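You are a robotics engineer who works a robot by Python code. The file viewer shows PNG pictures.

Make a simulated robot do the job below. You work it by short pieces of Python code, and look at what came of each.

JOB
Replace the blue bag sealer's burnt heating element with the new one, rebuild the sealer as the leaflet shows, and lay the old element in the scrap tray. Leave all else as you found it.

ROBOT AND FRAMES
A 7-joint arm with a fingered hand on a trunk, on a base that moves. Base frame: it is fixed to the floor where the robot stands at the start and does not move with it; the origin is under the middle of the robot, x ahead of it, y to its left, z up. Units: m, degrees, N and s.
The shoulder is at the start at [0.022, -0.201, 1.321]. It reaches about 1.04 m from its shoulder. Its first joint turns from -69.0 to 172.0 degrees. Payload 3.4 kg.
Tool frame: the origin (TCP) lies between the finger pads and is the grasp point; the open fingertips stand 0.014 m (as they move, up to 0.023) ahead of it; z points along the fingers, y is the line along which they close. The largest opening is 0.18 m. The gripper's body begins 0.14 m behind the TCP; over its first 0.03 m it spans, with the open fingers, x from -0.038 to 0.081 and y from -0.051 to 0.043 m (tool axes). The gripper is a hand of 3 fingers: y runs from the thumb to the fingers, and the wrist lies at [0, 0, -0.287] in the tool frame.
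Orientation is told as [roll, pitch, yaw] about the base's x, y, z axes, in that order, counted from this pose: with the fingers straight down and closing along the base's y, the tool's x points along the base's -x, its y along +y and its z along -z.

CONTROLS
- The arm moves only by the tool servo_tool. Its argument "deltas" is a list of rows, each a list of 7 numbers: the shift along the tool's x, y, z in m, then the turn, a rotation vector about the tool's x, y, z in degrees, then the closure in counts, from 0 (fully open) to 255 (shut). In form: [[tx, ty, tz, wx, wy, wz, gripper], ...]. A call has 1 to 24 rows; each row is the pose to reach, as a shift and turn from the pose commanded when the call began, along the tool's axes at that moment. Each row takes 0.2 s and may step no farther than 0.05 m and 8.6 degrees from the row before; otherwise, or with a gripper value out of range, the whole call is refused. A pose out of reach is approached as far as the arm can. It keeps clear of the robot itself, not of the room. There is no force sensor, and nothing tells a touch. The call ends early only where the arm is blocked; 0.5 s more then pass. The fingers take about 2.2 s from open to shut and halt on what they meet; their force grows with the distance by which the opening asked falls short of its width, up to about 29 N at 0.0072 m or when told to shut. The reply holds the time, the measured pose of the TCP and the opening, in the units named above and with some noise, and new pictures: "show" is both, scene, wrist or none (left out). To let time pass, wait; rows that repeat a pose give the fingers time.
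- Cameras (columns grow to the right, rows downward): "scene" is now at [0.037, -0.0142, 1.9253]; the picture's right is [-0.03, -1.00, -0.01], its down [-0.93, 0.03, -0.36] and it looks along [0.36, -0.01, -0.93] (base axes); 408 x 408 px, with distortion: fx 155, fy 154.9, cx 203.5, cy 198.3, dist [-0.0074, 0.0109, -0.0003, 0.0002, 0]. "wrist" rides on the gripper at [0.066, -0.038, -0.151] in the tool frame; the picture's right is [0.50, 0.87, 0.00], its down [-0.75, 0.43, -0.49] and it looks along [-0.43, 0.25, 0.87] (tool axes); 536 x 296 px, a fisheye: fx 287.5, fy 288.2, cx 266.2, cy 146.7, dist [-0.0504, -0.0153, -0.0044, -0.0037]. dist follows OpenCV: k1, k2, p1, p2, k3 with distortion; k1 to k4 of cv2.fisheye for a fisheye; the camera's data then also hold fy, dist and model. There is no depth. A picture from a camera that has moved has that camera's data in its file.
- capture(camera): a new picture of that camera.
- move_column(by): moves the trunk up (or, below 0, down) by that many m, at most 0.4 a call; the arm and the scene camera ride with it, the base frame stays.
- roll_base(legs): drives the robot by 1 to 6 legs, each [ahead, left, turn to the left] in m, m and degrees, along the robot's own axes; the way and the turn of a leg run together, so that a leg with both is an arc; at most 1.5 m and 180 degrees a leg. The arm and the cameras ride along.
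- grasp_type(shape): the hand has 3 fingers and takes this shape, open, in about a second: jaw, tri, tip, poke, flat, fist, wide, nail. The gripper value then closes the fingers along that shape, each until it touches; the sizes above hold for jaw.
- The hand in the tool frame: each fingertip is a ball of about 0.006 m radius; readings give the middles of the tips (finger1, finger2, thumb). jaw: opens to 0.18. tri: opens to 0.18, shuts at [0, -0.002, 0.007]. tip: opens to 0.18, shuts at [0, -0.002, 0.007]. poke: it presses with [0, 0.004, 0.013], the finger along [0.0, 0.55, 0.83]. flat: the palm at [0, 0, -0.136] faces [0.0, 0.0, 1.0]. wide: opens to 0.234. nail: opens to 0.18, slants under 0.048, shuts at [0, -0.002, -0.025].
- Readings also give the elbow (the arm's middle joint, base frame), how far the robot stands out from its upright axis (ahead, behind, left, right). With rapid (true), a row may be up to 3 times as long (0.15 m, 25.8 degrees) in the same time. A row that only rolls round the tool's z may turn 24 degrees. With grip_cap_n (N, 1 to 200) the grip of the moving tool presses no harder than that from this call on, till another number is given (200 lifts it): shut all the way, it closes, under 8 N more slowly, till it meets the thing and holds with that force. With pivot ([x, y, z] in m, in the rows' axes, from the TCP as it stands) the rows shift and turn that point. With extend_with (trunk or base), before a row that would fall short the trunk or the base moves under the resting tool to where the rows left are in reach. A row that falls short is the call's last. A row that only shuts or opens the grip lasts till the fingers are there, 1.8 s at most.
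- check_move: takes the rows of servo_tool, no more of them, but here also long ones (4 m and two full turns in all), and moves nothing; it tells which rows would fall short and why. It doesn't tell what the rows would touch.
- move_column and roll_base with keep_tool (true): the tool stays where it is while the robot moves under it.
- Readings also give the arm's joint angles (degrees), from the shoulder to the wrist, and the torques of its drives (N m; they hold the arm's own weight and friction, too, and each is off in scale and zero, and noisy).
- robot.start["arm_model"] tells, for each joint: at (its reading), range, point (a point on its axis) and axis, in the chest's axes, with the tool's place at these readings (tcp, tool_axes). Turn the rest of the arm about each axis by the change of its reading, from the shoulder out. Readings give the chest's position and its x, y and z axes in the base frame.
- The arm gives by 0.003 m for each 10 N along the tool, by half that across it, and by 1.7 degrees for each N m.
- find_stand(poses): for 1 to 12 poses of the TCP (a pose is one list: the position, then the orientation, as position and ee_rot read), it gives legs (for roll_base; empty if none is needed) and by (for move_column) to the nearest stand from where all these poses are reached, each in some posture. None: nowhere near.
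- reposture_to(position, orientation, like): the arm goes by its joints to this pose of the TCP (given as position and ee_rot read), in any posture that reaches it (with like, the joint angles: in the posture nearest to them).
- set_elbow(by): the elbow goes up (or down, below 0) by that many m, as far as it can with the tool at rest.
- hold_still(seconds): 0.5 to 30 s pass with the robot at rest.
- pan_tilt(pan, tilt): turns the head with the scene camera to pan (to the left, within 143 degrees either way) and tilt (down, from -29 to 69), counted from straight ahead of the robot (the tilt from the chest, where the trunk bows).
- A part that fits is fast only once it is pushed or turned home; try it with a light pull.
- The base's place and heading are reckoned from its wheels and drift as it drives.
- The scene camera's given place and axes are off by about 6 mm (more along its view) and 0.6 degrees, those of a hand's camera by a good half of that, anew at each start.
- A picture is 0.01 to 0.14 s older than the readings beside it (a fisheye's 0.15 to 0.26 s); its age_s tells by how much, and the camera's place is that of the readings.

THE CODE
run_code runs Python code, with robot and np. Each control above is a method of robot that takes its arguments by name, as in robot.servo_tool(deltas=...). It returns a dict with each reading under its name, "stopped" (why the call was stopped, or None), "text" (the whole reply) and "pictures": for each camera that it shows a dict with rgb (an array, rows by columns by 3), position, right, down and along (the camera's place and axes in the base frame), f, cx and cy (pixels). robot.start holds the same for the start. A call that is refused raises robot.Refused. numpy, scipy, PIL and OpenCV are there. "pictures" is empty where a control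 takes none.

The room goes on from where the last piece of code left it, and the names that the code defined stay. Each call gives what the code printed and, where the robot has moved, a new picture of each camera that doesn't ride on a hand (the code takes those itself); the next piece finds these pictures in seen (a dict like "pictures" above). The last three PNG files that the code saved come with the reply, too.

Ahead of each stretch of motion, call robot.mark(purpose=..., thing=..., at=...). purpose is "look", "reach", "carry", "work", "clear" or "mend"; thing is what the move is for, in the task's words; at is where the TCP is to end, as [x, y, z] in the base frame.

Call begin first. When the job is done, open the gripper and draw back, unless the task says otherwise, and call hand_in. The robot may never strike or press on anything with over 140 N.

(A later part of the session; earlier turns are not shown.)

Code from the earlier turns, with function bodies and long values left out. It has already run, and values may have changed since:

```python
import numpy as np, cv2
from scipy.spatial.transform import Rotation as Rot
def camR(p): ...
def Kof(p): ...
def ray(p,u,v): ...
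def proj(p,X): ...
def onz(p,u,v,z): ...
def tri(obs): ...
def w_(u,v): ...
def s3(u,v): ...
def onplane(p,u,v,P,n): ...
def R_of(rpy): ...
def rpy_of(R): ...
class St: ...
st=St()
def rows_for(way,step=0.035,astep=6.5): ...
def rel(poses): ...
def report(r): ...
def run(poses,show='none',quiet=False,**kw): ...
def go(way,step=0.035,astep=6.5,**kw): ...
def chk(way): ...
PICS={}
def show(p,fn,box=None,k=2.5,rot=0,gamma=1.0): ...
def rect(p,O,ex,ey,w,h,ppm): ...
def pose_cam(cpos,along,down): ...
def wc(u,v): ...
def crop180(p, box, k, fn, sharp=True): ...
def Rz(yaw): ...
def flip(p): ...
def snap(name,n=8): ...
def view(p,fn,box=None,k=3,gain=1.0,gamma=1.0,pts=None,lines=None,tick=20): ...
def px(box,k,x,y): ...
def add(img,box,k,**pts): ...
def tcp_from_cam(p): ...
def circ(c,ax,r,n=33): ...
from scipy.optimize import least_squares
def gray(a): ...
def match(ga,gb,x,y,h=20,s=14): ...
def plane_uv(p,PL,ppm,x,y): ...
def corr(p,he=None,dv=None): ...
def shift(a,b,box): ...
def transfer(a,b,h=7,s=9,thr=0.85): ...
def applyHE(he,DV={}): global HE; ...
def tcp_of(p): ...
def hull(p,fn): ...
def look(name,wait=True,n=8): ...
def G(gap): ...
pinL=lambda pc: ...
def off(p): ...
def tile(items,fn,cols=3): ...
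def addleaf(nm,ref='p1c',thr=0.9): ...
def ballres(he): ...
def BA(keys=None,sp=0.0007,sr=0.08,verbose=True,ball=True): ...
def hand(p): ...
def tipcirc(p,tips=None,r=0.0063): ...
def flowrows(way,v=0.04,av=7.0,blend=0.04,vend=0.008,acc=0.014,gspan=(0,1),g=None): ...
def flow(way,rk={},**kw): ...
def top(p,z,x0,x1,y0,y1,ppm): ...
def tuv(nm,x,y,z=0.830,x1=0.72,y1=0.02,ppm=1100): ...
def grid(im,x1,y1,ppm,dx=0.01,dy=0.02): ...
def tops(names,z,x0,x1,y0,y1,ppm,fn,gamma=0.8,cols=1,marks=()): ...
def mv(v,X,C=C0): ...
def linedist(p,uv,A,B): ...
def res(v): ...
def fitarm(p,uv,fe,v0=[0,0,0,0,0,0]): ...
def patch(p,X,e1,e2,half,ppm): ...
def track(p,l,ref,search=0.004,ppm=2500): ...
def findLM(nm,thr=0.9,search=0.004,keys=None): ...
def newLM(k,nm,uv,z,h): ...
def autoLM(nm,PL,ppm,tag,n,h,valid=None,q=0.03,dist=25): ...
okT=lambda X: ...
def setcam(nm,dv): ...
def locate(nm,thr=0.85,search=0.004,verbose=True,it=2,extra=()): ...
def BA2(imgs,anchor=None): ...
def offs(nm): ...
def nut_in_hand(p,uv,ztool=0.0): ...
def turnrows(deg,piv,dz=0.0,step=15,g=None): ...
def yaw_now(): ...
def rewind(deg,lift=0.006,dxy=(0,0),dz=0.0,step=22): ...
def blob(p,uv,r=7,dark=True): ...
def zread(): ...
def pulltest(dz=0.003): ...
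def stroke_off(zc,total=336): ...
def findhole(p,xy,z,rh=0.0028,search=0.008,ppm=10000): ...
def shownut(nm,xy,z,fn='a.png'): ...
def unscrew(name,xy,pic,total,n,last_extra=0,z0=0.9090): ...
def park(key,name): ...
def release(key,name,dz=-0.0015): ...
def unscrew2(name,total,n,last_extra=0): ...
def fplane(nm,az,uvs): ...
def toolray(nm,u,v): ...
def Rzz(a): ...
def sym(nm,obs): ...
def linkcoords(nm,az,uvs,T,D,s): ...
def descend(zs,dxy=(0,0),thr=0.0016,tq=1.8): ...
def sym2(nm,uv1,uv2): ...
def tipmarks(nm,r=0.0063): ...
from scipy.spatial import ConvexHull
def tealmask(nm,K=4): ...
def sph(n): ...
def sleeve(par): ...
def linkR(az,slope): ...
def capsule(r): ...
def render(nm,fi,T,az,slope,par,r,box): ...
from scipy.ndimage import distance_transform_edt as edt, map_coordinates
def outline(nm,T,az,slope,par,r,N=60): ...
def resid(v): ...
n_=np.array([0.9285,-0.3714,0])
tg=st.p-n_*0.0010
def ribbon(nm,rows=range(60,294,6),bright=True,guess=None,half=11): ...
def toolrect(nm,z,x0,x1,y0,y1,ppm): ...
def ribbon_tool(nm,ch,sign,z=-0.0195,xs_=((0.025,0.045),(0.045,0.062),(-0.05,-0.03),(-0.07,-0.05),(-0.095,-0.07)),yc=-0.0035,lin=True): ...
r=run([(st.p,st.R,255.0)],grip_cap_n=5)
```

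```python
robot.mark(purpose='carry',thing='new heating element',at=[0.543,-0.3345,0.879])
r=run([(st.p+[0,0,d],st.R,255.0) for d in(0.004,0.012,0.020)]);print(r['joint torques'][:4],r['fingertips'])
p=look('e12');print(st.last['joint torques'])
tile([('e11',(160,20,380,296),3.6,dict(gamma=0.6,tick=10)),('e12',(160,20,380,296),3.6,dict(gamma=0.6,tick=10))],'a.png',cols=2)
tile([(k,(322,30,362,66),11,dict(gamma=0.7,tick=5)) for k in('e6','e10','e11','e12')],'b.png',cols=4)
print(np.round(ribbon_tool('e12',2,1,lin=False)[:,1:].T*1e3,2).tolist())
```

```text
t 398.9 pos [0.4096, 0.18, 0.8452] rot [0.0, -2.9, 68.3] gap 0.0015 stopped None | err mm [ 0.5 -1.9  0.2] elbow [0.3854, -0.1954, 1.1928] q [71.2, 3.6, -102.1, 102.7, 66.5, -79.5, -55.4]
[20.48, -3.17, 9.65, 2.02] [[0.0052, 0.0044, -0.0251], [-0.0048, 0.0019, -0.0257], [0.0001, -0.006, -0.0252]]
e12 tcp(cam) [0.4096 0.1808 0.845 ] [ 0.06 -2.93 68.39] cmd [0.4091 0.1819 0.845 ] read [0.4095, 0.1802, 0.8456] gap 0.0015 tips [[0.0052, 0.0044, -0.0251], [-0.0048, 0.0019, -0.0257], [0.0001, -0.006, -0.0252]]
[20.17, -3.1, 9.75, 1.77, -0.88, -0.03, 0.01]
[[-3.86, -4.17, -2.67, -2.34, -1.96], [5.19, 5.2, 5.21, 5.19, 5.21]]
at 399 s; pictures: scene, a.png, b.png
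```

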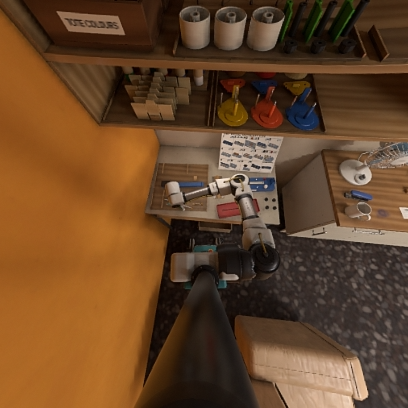

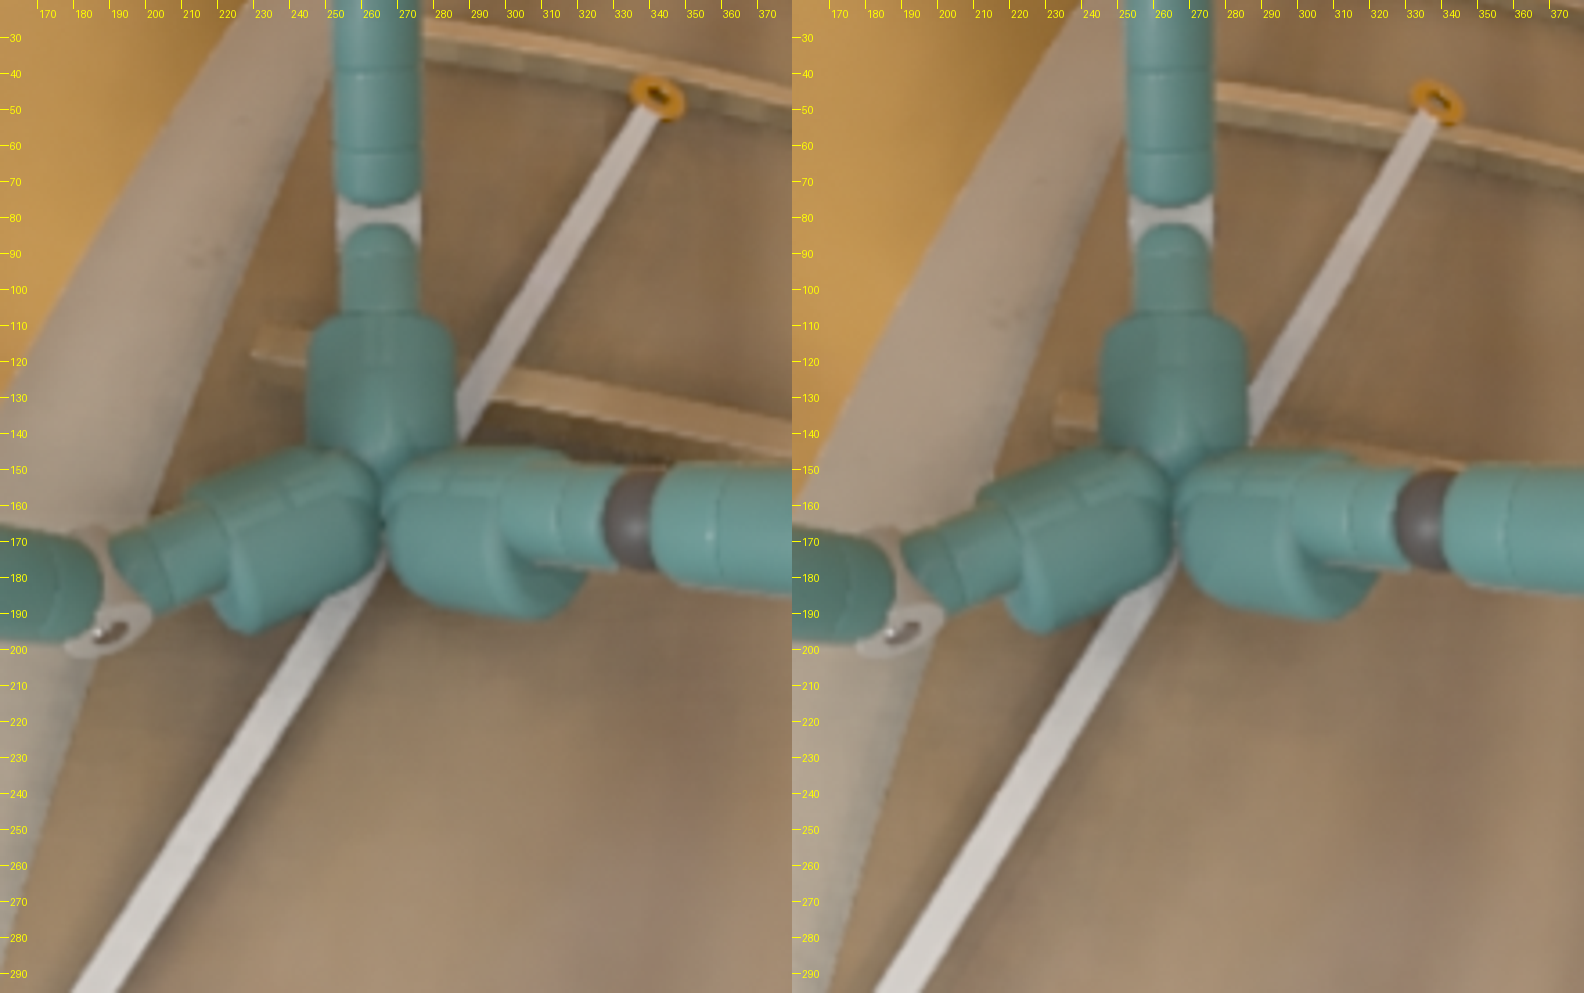

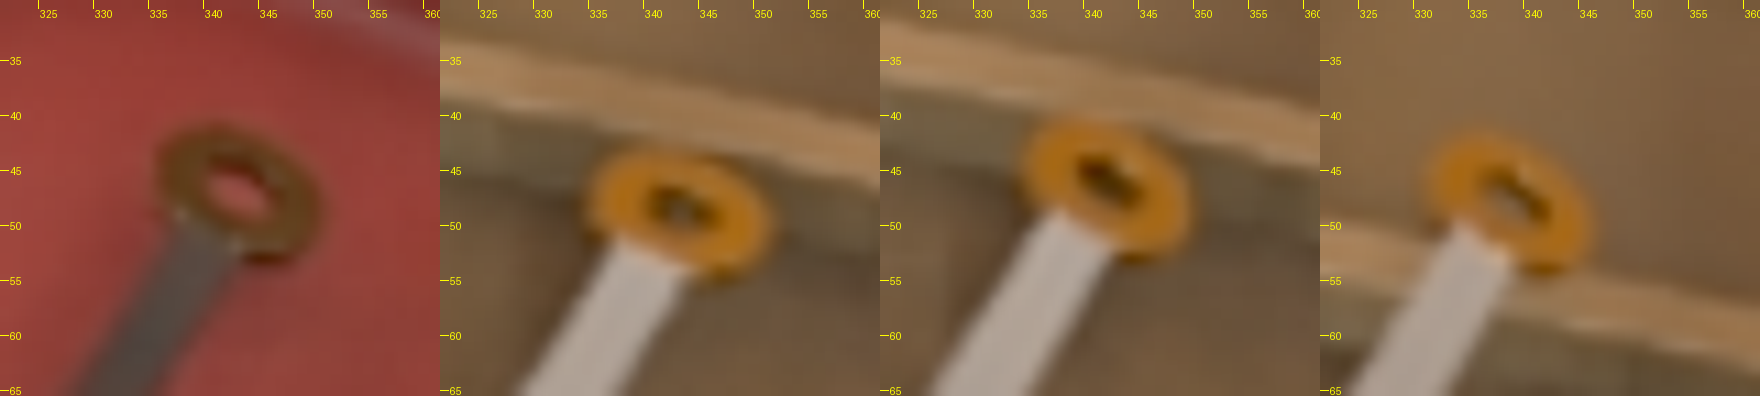

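```python
def tool_at(nm,u,v,z):
    o,d=toolray(nm,u,v);return o+d*(z-o[2])/d[2]
print('e4',tool_at('e4',340.2,48.2,-0.0200),'e10',tool_at('e10',343.2,48.8,-0.0200),'e11',tool_at('e11',342.3,46.3,-0.0213),'e12',tool_at('e12',338.6,48.3,-0.0213))
r=flow([([0.415,0.17,0.905],Rz(69)),([0.50,-0.20,0.925],Rz(84)),([0.535,-0.332,0.915],Rz(89.1)),([0.535,-0.3345,0.897],Rz(89.1))],v=0.042,av=7,vend=0.004,acc=0.011,blend=0.035)
print(r['joint torques'][:4],r['fingertips'])
p=look('e13');locate('e13')
view('e13','a.png',k=2.5,gamma=0.7)
view('e13','b.png',(310,30,380,90),k=14,gamma=0.7,tick=5)
print(np.round(ribbon_tool('e13',2,1,lin=False)[:,1:].T*1e3,2).tolist())
```

```text
e4 [-0.1079 -0.0027 -0.02  ] e10 [-0.1086 -0.0049 -0.02  ] e11 [-0.1095 -0.0036 -0.0213] e12 [-0.1054 -0.002  -0.0213]
t 403.8 pos [0.5367, -0.3332, 0.8973] rot [-0.4, 0.0, 89.0] gap 0.0014 stopped None | err mm [1.7 1.3 0.3] elbow [0.2333, -0.5205, 1.286] q [80.1, 60.8, -98.5, 108.1, 79.0, -75.1, -129.7]
[18.65, 1.64, 10.09, 0.37] [[0.0052, 0.0044, -0.0251], [-0.0048, 0.0019, -0.0257], [0.0001, -0.006, -0.0252]]
e13 tcp(cam) [ 0.5357 -0.3351  0.8981] [-0.36  0.14 88.95] cmd [ 0.535  -0.3345  0.897 ] read [0.5342, -0.3337, 0.8991] gap 0.0014 tips [[0.0052, 0.0044, -0.0251], [-0.0048, 0.0019, -0.0257], [0.0001, -0.006, -0.0252]]
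  loc e13: n=10 med=0.16 dv [-0.8  1.  -0.2] [-0.03 -0.08 -0.03] sd [0.29 0.24 0.22] hand [ 0.5348 -0.3341  0.8979] [-0.44  0.17 88.92]
[[-3.92, -4.22, -2.34, -1.8, -1.43], [5.07, 5.04, 4.62, 4.6, 5.06]]
at 404 s; pictures: scene, a.png, b.png
```

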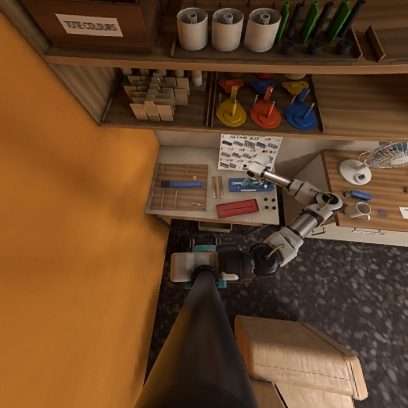

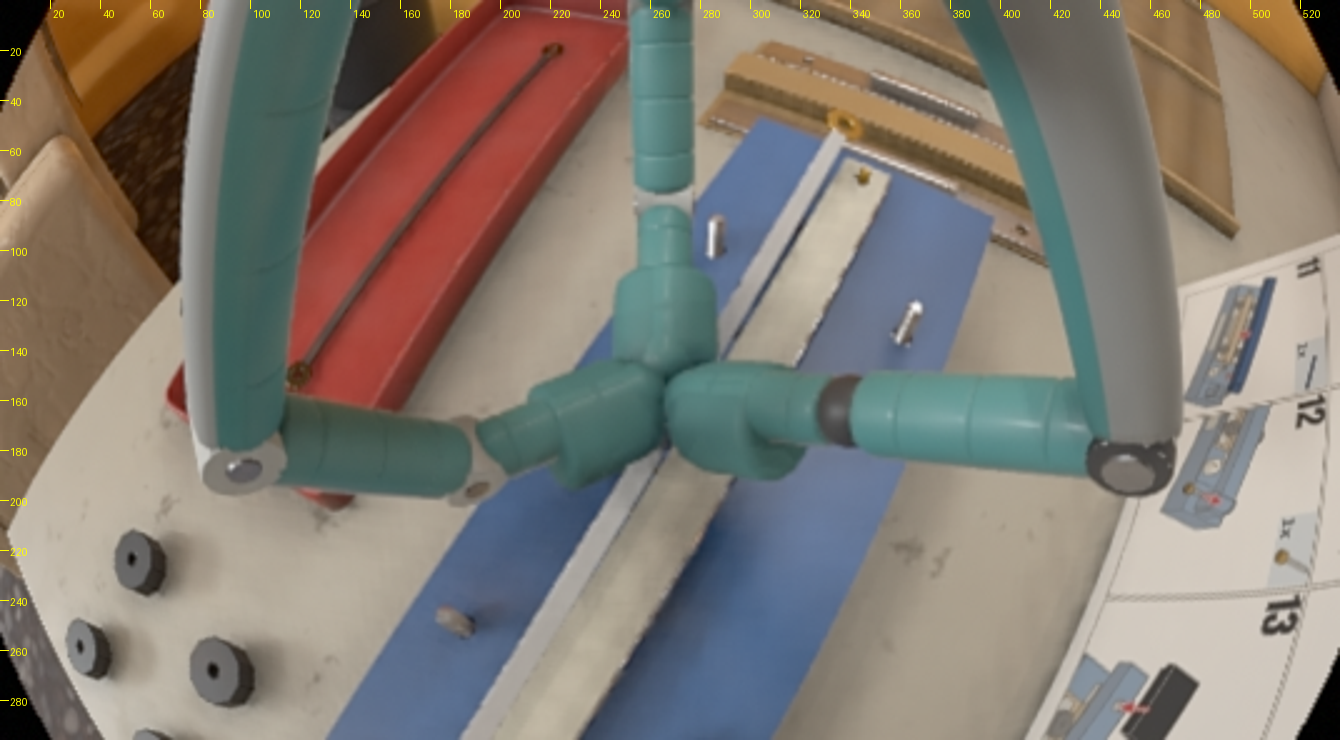

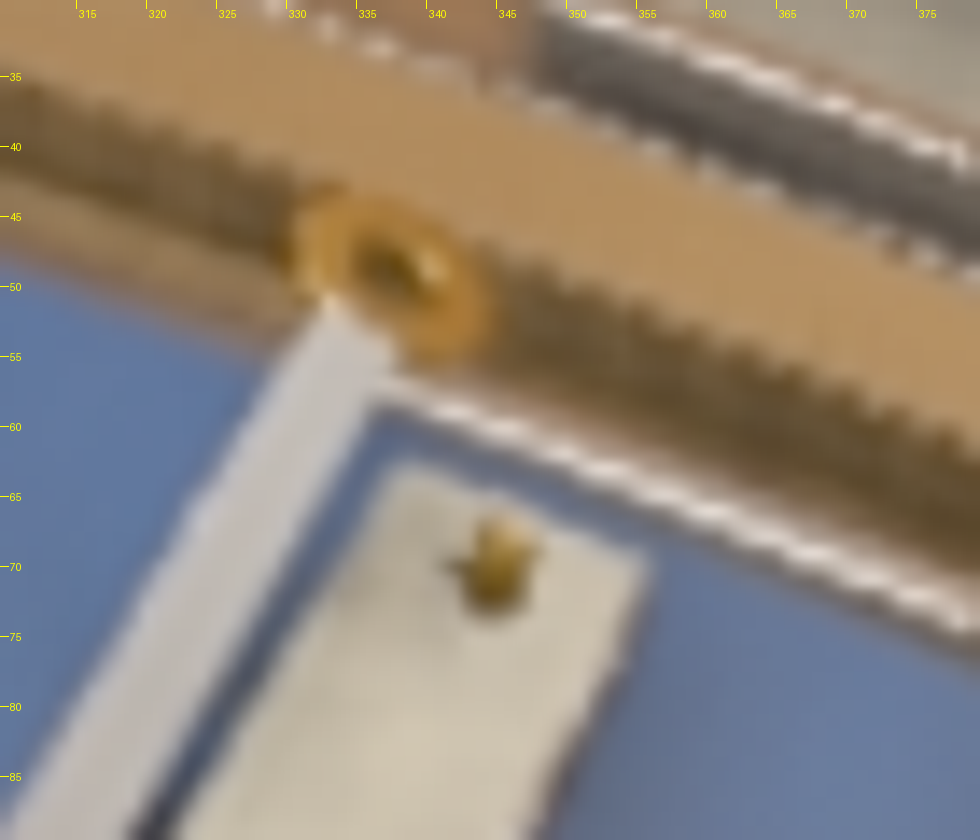

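```python
def ringfit(nm,uv0,L=0.1088,G0=np.array([0,-0.0032,-0.0205]),show=None):
    """outline of the orange eyelet -> roll"""
    p=PICS[nm];a=p['rgb'].astype(float);s=(a[...,0]-a[...,2])/(a[...,0]+a[...,2]+10)
    pts=[]
    for th in np.radians(np.arange(0,360,10)):
        rr=np.arange(2.5,12,0.1);v=map_coordinates(a[...,0]-0.55*a[...,1]-0.45*a[...,2],[uv0[1]+rr*np.sin(th),uv0[0]+rr*np.cos(th)],order=3);d=-np.gradient(v);i=d.argmax()
        pts.append((uv0[0]+rr[i]*np.cos(th),uv0[1]+rr[i]*np.sin(th)))
    pts=np.array(pts);P,R=hand(p)
    def model(w):
        o,d=toolray(nm,w[0],w[1]);d/=np.linalg.norm(d);b=(o-G0)@d;t=-b+np.sqrt(b*b-((o-G0)@(o-G0)-L*L));E=o+t*d
        ax=(E-G0)/L;y=np.array([0,1.,0]);y-=ax*(ax@y);y=Rot.from_rotvec(np.radians(w[2])*np.array([1,0,0])).apply(y);n=np.cross(ax,y)
        C=np.vstack([circ(E+n*h,n,w[3]*1e-3,49) for h in(-0.0006,0.0006)]);return E,proj(p,P+C@R.T)
    def res(w):
        _,uv=model(w);Eq=ConvexHull(uv).equations;return (pts@Eq[:,:2].T+Eq[:,2]).max(1)
    s=least_squares(res,[uv0[0],uv0[1],0,6],loss='cauchy',f_scale=0.3);E,uv=model(s.x);print(nm,'uv',np.round(s.x[:2],2),'roll',round(s.x[2],1),'r',round(s.x[3],2),'E',np.round(E*1e3,1),'med',round(np.median(abs(s.fun)),2))
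    return E,s.x
for k,uv in[('e9',(340,59)),('e10',(343.2,48.8)),('e11',(342.3,46.3)),('e12',(338.6,48.3)),('e13',(337.3,49.2))]: E,w=ringfit(k,uv)
p=PICS['e13']
print('post base',onz(p,344.6,71.6,0.8955))
for k,uv in[('n27',(232.7,256.7)),('c1',(151.7,294.5))]: print(k,'right post',onz(PICS[k],*uv,0.8975))
tops(['e13'],0.8955,0.50,0.59,-0.41,-0.20,7000,'a.png',gamma=0.7)
tops(['c1','c2','n27','n29','n31'],0.8968,0.525,0.565,-0.465,-0.42,9000,'b.png',gamma=0.7,cols=3)
```

```text
e9 uv [339.95  58.63] roll -0.1 r 6.12 E [-108.2   -4.2   -9.5] med 0.11
e10 uv [343.43  48.7 ] roll 0.2 r 5.82 E [-108.8   -5.   -20. ] med 0.2
e11 uv [342.22  46.42] roll -10.0 r 5.79 E [-108.8   -3.7  -21.7] med 0.1
e12 uv [338.81  47.68] roll -11.7 r 5.64 E [-108.8   -1.3  -19.2] med 0.09
e13 uv [337.53  49.41] roll -17.7 r 5.77 E [-108.7   -0.6  -17.2] med 0.15
post base [ 0.5473 -0.2256  0.8955]
n27 right post [ 0.5446 -0.4426  0.8975]
c1 right post [ 0.5434 -0.4423  0.8975]
at 404 s; pictures: a.png, b.png
```

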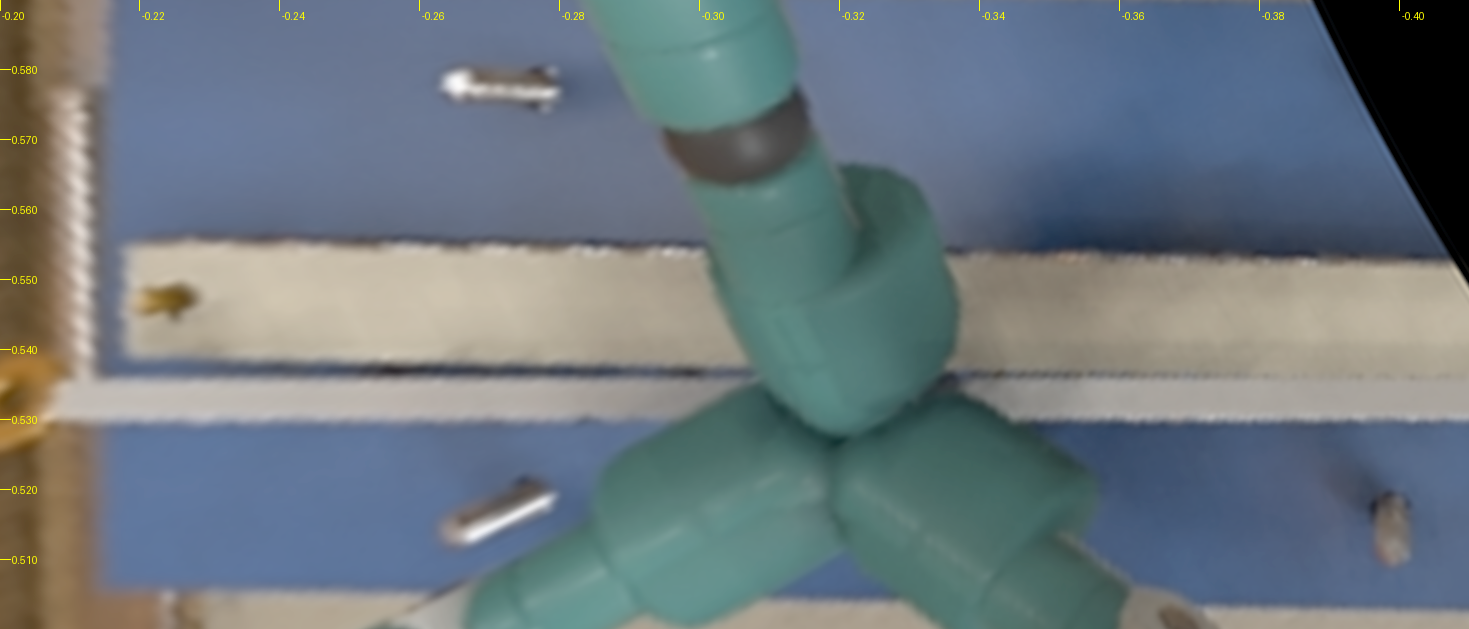

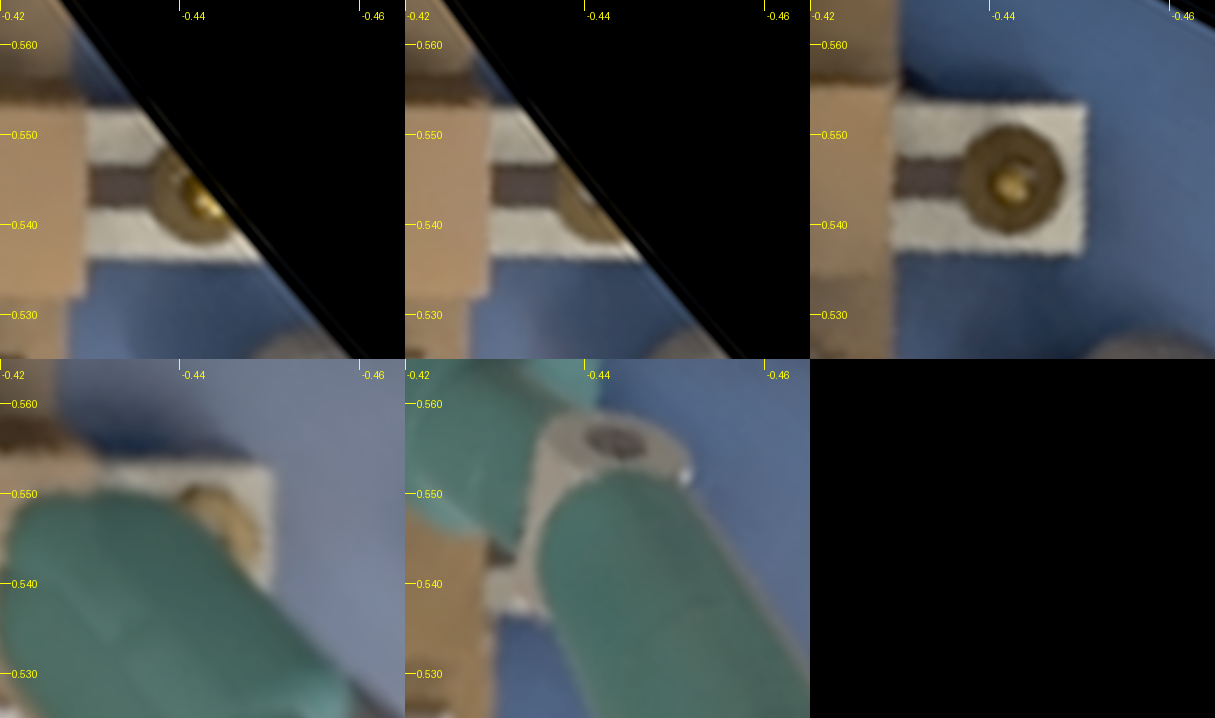

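```python
def elem_pose(nm,uvE,L=0.1090,zg=-0.0205,near=((0.025,0.045),(0.045,0.062))):
    rb=ribbon_tool(nm,2,1,lin=False,xs_=near,yc=-0.004);o,_=toolray(nm,*uvE)
    G0=np.array([0,-0.0030,zg])
    for it in range(3):
        _,d=toolray(nm,*uvE);d=d/np.linalg.norm(d);b=(o-G0)@d;t=-b+np.sqrt(b*b-((o-G0)@(o-G0)-L*L));E=o+t*d
        Q=np.array([rb[:,0].mean(),rb[:,1].mean(),-0.0195]);n=np.cross(E-o,Q-o);G0[1]=o[1]-(n[0]*(0-o[0])+n[2]*(zg-o[2]))/n[1]
    dirn=(G0-E)/np.linalg.norm(G0-E);return E,E+dirn*0.216,G0,rb
def pose_for(E,N,Ew,Nw,rollw):
    """hand pose that puts tool points E,N on the line Ew->Nw, the tool's y dipping by rollw"""
    a=(N-E)/np.linalg.norm(N-E);y=np.array([0,1.,0]);y-=a*(a@y);y/=np.linalg.norm(y);A=np.c_[a,y,np.cross(a,y)]
    b=(Nw-Ew)/np.linalg.norm(Nw-Ew);z=np.array([0,0,-1.]);z-=b*(b@z);z/=np.linalg.norm(z);yw=np.cross(z,b);yw=Rot.from_rotvec(b*np.radians(rollw)).apply(yw);B=np.c_[b,yw,np.cross(b,yw)]
    R=B@A.T;return Ew-R@E,R
E,N,G0,rb=elem_pose('e13',(337.53,49.41));print(E,N,G0,rb)
PL=np.array([0.5474,-0.2258]);PR=np.array([0.5440,-0.4420])
Pw,Rw=pose_for(E,N,np.r_[PL,0.9045],np.r_[PR,0.9055],10);print(Pw,rpy_of(Rw))
Pa,Ra=hand(PICS['e13']);dR=st.R@Ra.T;print('cmd-actual',st.p-Pa,np.degrees(Rot.from_matrix(dR).as_rotvec()))
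Rc=Rot.from_rotvec(Rot.from_matrix(dR).as_rotvec()*0.6).as_matrix()@Rw
r=flow([(Pw+[0.0005,0,0.004],Rc),(Pw+[0.0005,0,0],Rc)],v=0.008,av=4,vend=0.002,acc=0.004,blend=0.003)
print(r['joint torques'][:4],r['fingertips'])
p=look('e14');locate('e14')
view('e14','a.png',(130,20,400,296),k=4,gamma=0.7)
view('e14','b.png',(310,25,380,85),k=14,gamma=0.7,tick=5)
```

```text
[-0.1089 -0.0006 -0.017 ] [ 0.1069 -0.0063 -0.0239] [ 0.     -0.0035 -0.0205] [[ 0.035  -0.0039  0.0051]
 [ 0.0535 -0.0042  0.005 ]]
[ 0.5459 -0.3341  0.8842] [-10.0085  -1.8076  87.9326]
cmd-actual [ 0.0002 -0.0004 -0.0009] [0.1802 0.4329 0.1809]
t 405.7 pos [0.546, -0.3326, 0.8858] rot [-9.7, -1.7, 87.9] gap 0.0014 stopped None | err mm [-0.4  1.5  1.6] elbow [0.2094, -0.538, 1.2758] q [76.3, 65.2, -98.9, 113.6, 67.6, -65.7, -124.1]
[15.96, 3.93, 9.45, 0.63] [[0.0054, 0.004, -0.026], [-0.0048, 0.0019, -0.0257], [0.0001, -0.006, -0.0252]]
e14 tcp(cam) [ 0.545  -0.3342  0.8838] [-9.79 -1.78 88.11] cmd [ 0.5464 -0.3341  0.8842] read [0.5457, -0.3327, 0.8857] gap 0.0014 tips [[0.0054, 0.004, -0.026], [-0.0048, 0.0019, -0.0257], [0.0001, -0.006, -0.0252]]
  loc e14: n=8 med=0.15 dv [-0.2 -0.5  1.3] [-0.02 -0.08 -0.06] sd [0.27 0.2  0.26] hand [ 0.5448 -0.3346  0.885 ] [-9.86 -1.76 88.05]
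at 406 s; pictures: scene, a.png, b.png
```

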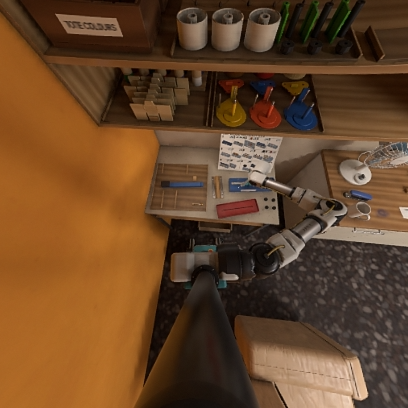

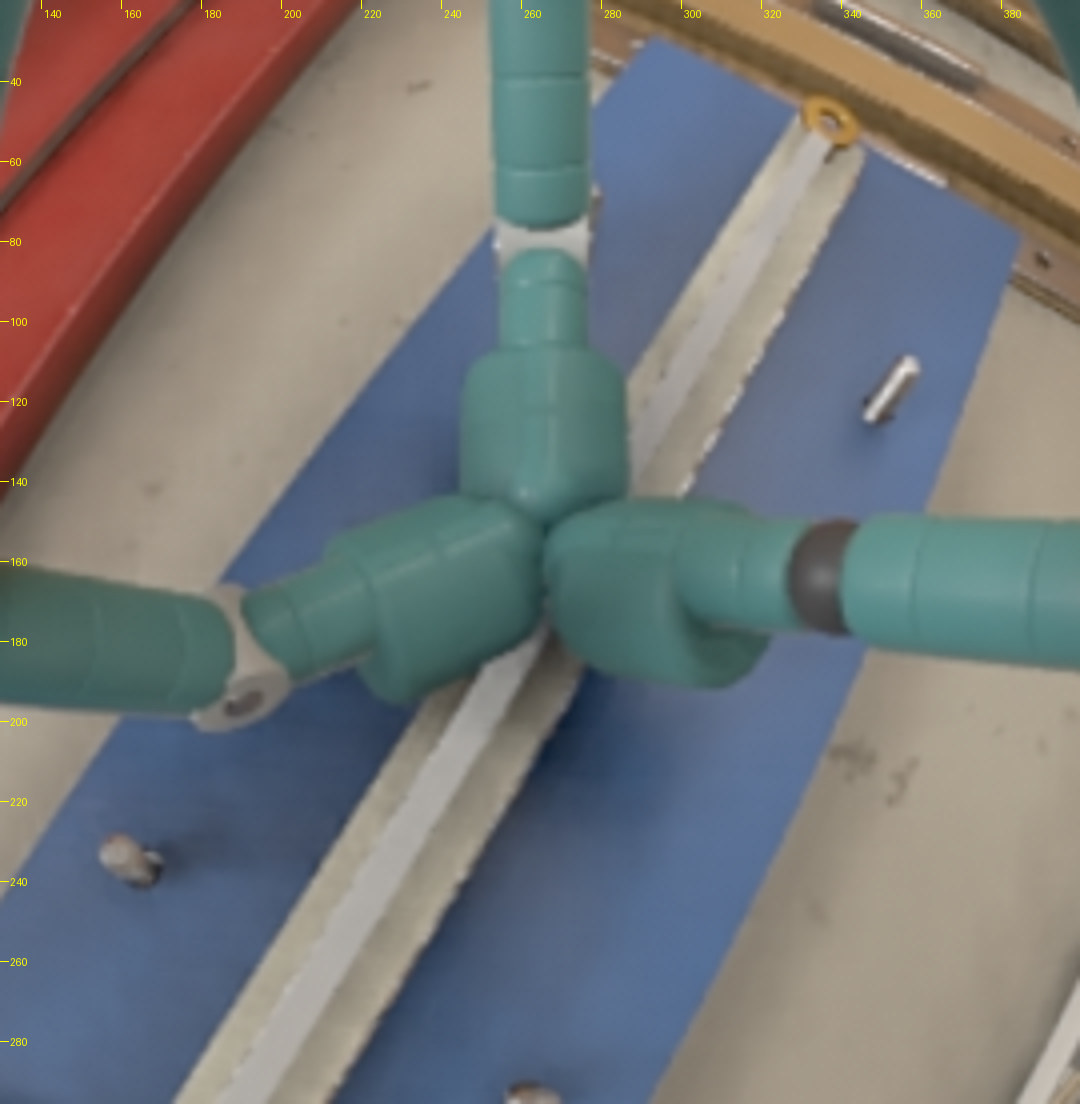

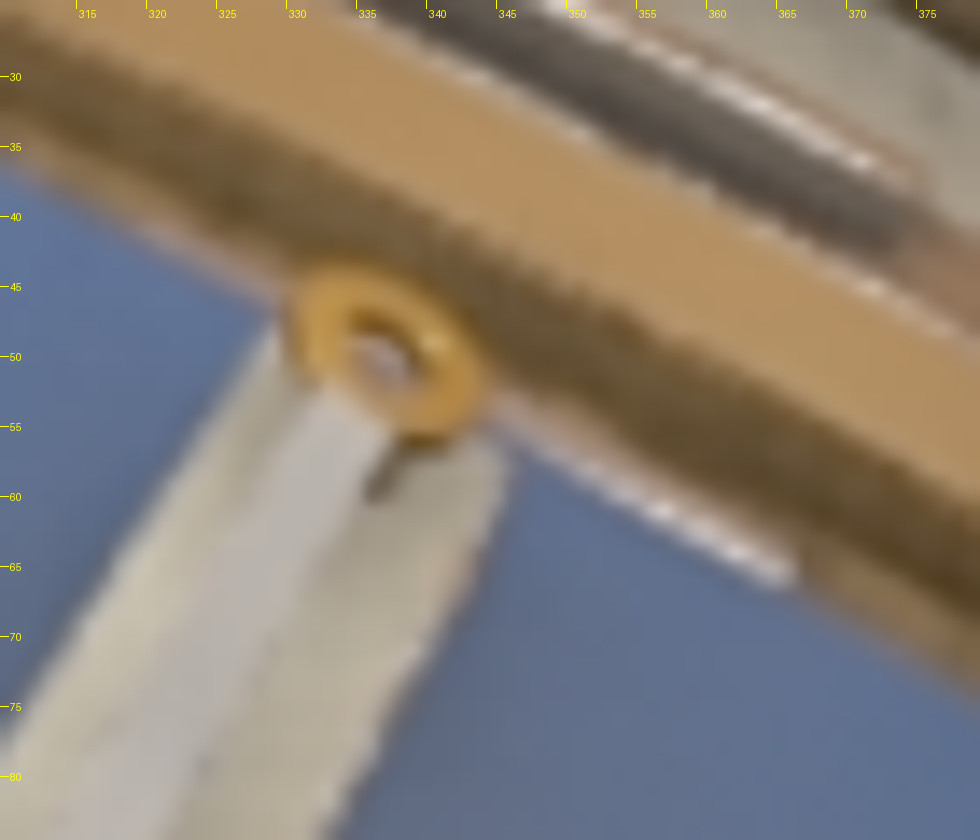

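```python
def ribbon_c(nm,z=-0.0195,xs_=((0.025,0.045),(0.045,0.062),(-0.05,-0.03),(-0.07,-0.05),(-0.095,-0.07)),yc=-0.003):
    out=[]
    for x0,x1 in xs_:
        a,xs,ys=toolrect(nm,z,x0,x1,yc-0.0062,yc+0.0062,20000);s=((a[...,2]-a[...,1])/(a[...,2]+a[...,1])).mean(1)
        i=np.argmax(np.convolve(s-s.min(),np.ones(90),'same'));hi=np.median(s[max(i-15,0):i+15]);l1=s[:i].min();l2=s[i:].min();j1=s[:i].argmin();j2=i+s[i:].argmin()
        l=np.interp((hi+l1)/2,np.maximum.accumulate(s[j1:i]),ys[j1:i]);r_=np.interp((hi+l2)/2,np.maximum.accumulate(s[i:j2+1][::-1]),ys[i:j2+1][::-1])
        out.append(((x0+x1)/2,(l+r_)/2,r_-l))
    return np.array(out)
def elem_pose2(nm,uvE,L=0.1090,zg=-0.0205):
    rb=ribbon_c(nm);o,d=toolray(nm,*uvE);d=d/np.linalg.norm(d);G0=np.array([0,-0.0030,zg])
    for it in range(3):
        b=(o-G0)@d;t=-b+np.sqrt(b*b-((o-G0)@(o-G0)-L*L));E=o+t*d
        Q=np.array([rb[:2,0].mean(),rb[:2,1].mean(),-0.0195]);n=np.cross(E-o,Q-o);G0[1]=o[1]-(n[0]*(0-o[0])+n[2]*(zg-o[2]))/n[1]
    dirn=(G0-E)/np.linalg.norm(G0-E);N=E+dirn*0.216;P,R=hand(PICS[nm]);print(np.round(rb.T*1e3,2).tolist());print('tool',E,N,'\nworld E',P+R@E,'N',P+R@N,'G',P+R@G0)
    return E,N
_,w=ringfit('e14',(337,50));E,N=elem_pose2('e14',w[:2])
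p=PICS['e14'];print(p['position'],'post base px',proj(p,[[*PL,0.8955],[*PL,0.900]]))
tops(['e14'],0.8955,0.525,0.57,-0.41,-0.20,8000,'a.png',gamma=1.2,marks=[(*PL,0.0019)])
```

```text
e14 uv [337.19  49.6 ] roll -16.8 r 5.72 E [-108.7   -0.4  -16.9] med 0.14
[[35.0, 53.5, -40.0, -60.0, -82.5], [-4.07, -4.53, -2.59, -2.25, -1.71], [5.55, 5.49, 5.24, 5.13, 5.01]]
tool [-0.1089 -0.0004 -0.0167] [ 0.1069 -0.0068 -0.0242] 
world E [ 0.546  -0.2263  0.9049] N [ 0.5437 -0.4423  0.9068] G [ 0.5448 -0.3353  0.9058]
[ 0.5526 -0.4017  1.0451] post base px [[335.0893  58.1588]
 [336.9372  54.3624]]
at 406 s; pictures: a.png
```

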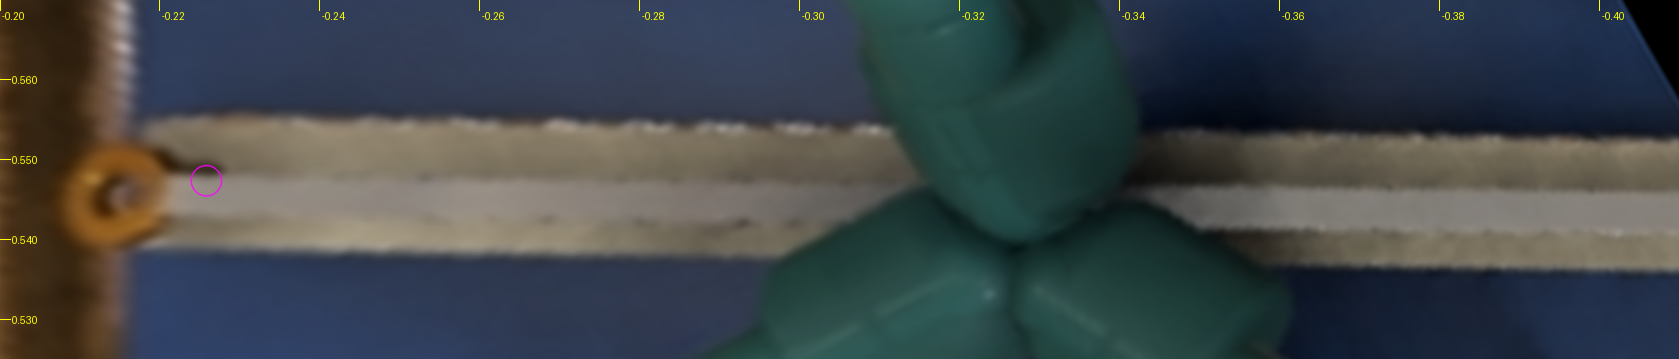

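```python
PL=np.array([0.5476,-0.2258]);PR=np.array([0.5443,-0.4420])
def corrmove(nm,Pw,Rw):
    Pa,Ra=hand(PICS[nm]);return st.p+(Pw-Pa),Rw@Ra.T@st.R
Pw,Rw=pose_for(E,N,np.r_[PL,0.8992],np.r_[PR,0.9008],10);Pc,Rc=corrmove('e14',Pw,Rw);print(Pc-st.p,np.degrees(Rot.from_matrix(Rc@st.R.T).as_rotvec()))
robot.mark(purpose='carry',thing='new heating element',at=np.round(Pw,4).tolist())
r=run([(np.r_[Pc[:2],Pc[2]+0.004],Rc,255.0),(Pc+[0,0,0.002],Rc,255.0),(Pc,Rc,255.0)])
print(r['joint torques'][:4],r['fingertips'])
p=look('e15');locate('e15')
_,w=ringfit('e15',(337,50));E,N=elem_pose2('e15',w[:2])
view('e15','b.png',(310,25,380,85),k=14,gamma=0.7,tick=5,pts=[[*PL,0.8955],[*PL,0.900]])
tops(['e15'],0.8955,0.525,0.57,-0.41,-0.20,8000,'a.png',gamma=1.0,marks=[(*PL,0.0019)])
```

```text
[ 0.0012  0.0005 -0.0058] [ 0.0726 -0.1513 -0.2525]
t 407.2 pos [0.5475, -0.3338, 0.8802] rot [-9.7, -1.7, 88.1] gap 0.0016 stopped None | err mm [-0.  -0.2  1.8] elbow [0.209, -0.5354, 1.2762] q [75.7, 64.8, -99.1, 112.9, 67.2, -65.1, -124.0]
[16.27, 2.37, 9.67, 1.52] [[0.0054, 0.004, -0.026], [-0.0048, 0.0019, -0.0257], [0.0001, -0.006, -0.0252]]
e15 tcp(cam) [ 0.5473 -0.3334  0.8778] [-9.83 -1.79 88.12] cmd [ 0.5475 -0.3336  0.8784] read [0.5473, -0.3321, 0.8793] gap 0.0007 tips [[0.0051, 0.0028, -0.0264], [-0.0048, 0.0019, -0.0257], [0.0001, -0.0059, -0.0248]]
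  loc e15: n=9 med=0.13 dv [-1.1 -0.5  0.9] [-0.01 -0.05 -0.09] sd [0.26 0.19 0.23] hand [ 0.5462 -0.3339  0.8787] [-9.88 -1.78 88.03]
code148:10: RuntimeWarning: invalid value encountered in sqrt
  o,d=toolray(nm,w[0],w[1]);d/=np.linalg.norm(d);b=(o-G0)@d;t=-b+np.sqrt(b*b-((o-G0)@(o-G0)-L*L));E=o+t*d
Traceback (most recent call last):
  File "code151", line 9, in <module>
    _,w=ringfit('e15',(337,50));E,N=elem_pose2('e15',w[:2])
        ~~~~~~~^^^^^^^^^^^^^^^^
  File "code148", line 15, in ringfit
    s=least_squares(res,[uv0[0],uv0[1],0,6],loss='cauchy',f_scale=0.3);E,uv=model(s.x);print(nm,'uv',np.round(s.x[:2],2),'roll',round(s.x[2],1),'r',round(s.x[3],2),'E',np.round(E*1e3,1),'med',round(np.median(abs(s.fun)),2))
  File "code148", line 14, in res
    _,uv=model(w);Eq=ConvexHull(uv).equations;return (pts@Eq[:,:2].T+Eq[:,2]).max(1)
                     ~~~~~~~~~~^^^^
ValueError: Points cannot contain NaN
at 408 s; pictures: scene
```

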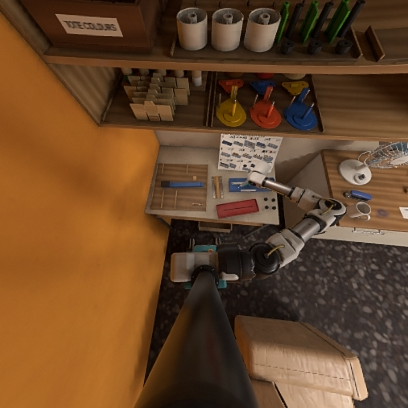

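```python
tile([('e14',(130,20,400,296),3.3,dict(gamma=0.7)),('e15',(130,20,400,296),3.3,dict(gamma=0.7))],'c.png',cols=2)
view('e15','b.png',(310,20,380,80),k=14,gamma=0.7,tick=5,pts=[[*PL,0.8955],[*PL,0.900]])
tops(['e15'],0.8955,0.525,0.57,-0.41,-0.20,8000,'a.png',gamma=1.0,marks=[(*PL,0.0019)])
```

```text
at 408 s; pictures: c.png, b.png, a.png
```

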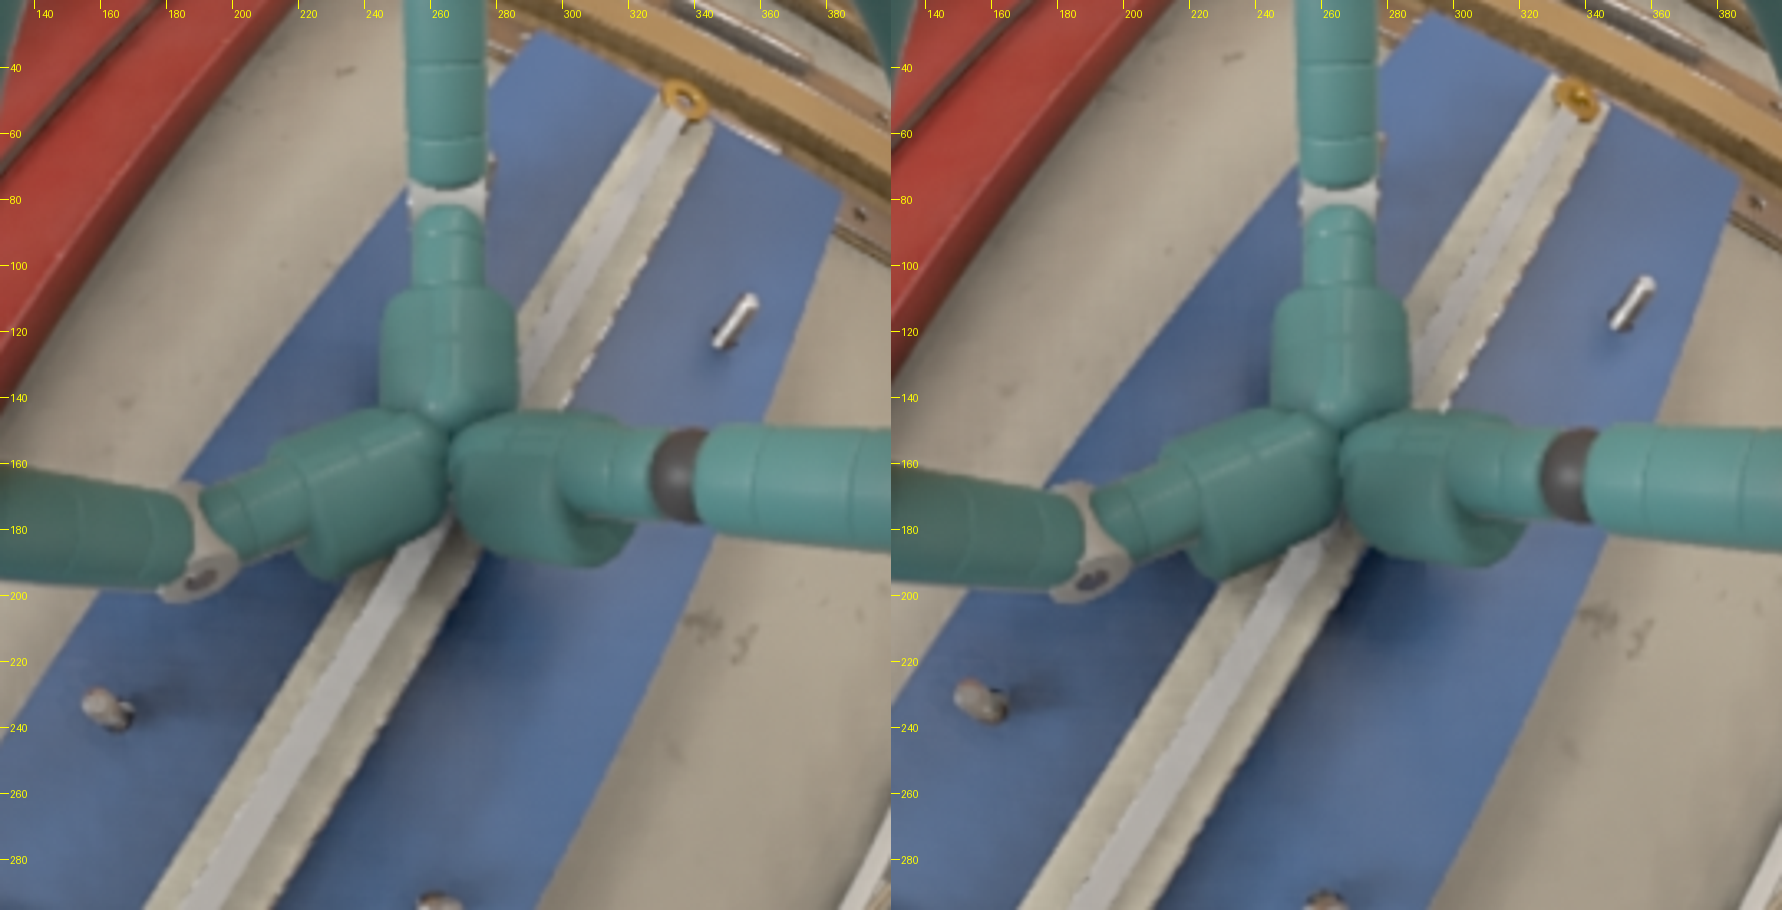

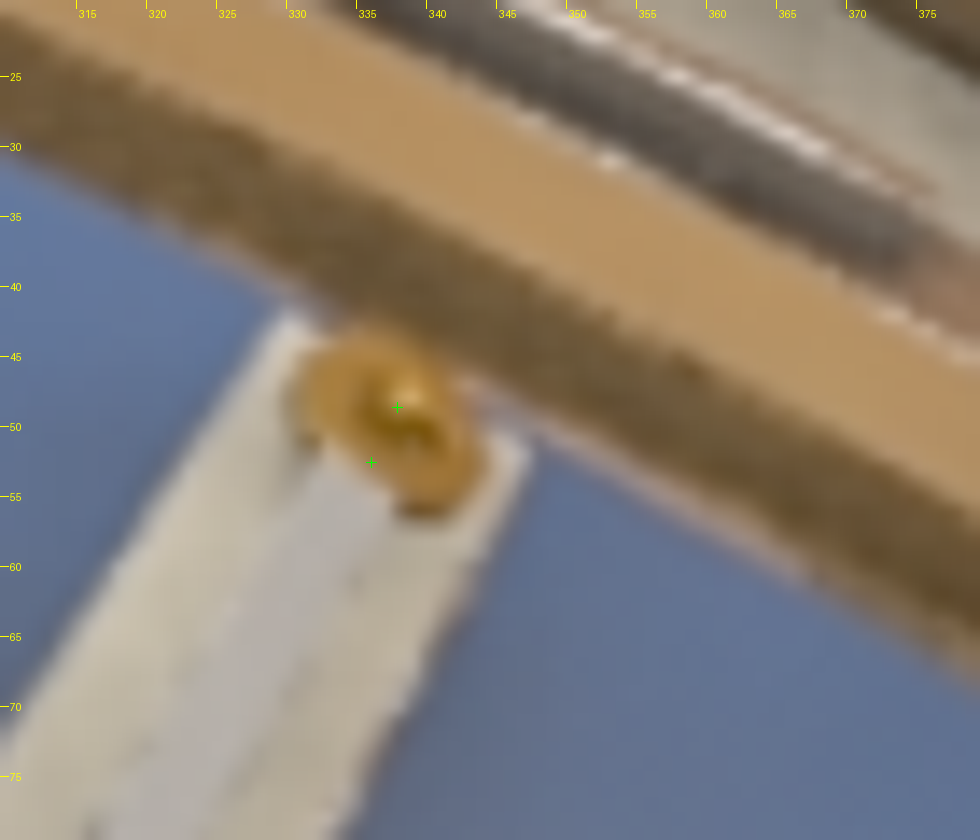

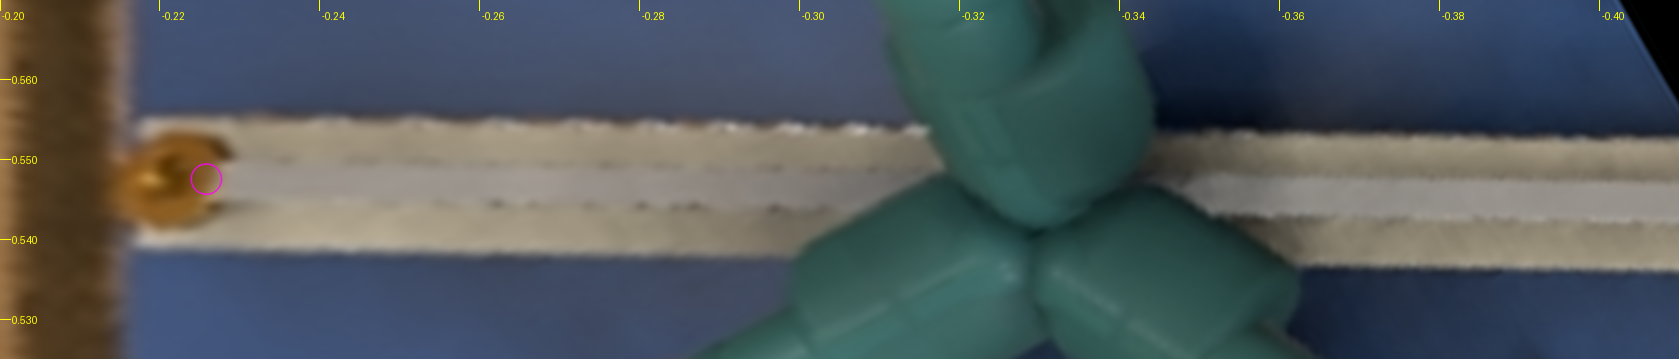

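```python
Rn=st.R@Rot.from_euler('y',-0.35,degrees=True).as_matrix()
r=run([(st.p+[0,0,-0.0012],Rn,255.0),(st.p+[0,0,-0.0024],Rn,255.0)]);print(r['joint torques'][:4],r['fingertips'])
p=look('e16',wait=False);locate('e16')
view('e16','b.png',(310,20,380,80),k=14,gamma=0.7,tick=5,pts=[[*PL,0.8955],[*PL,0.900]])
tops(['e15','e16'],0.8955,0.525,0.57,-0.41,-0.20,8000,'a.png',gamma=1.0,marks=[(*PL,0.0019)])
```

```text
t 408.4 pos [0.5475, -0.3322, 0.8772] rot [-9.8, -2.2, 87.4] gap 0.0004 stopped None | err mm [-0.   1.4  1.2] elbow [0.2095, -0.5348, 1.274] q [75.5, 64.9, -99.0, 112.7, 67.5, -64.6, -123.9]
[14.89, 2.98, 8.41, -0.06] [[0.0048, 0.0027, -0.024], [-0.0048, 0.0019, -0.0257], [-0.0002, -0.0056, -0.0259]]
e16 tcp(cam) [ 0.5468 -0.3352  0.8777] [-9.84 -2.24 87.58] cmd [ 0.5475 -0.3336  0.876 ] read [0.5475, -0.3322, 0.8772] gap 0.0004 tips [[0.0048, 0.0027, -0.024], [-0.0048, 0.0019, -0.0257], [-0.0002, -0.0056, -0.0259]]
  loc e16: n=8 med=0.08 dv [-0.3  1.2  0.4] [-0.03 -0.06  0.08] sd [0.26 0.19 0.25] hand [ 0.5465 -0.334   0.8781] [-9.9  -2.21 87.67]
at 408 s; pictures: scene, b.png, a.png
```

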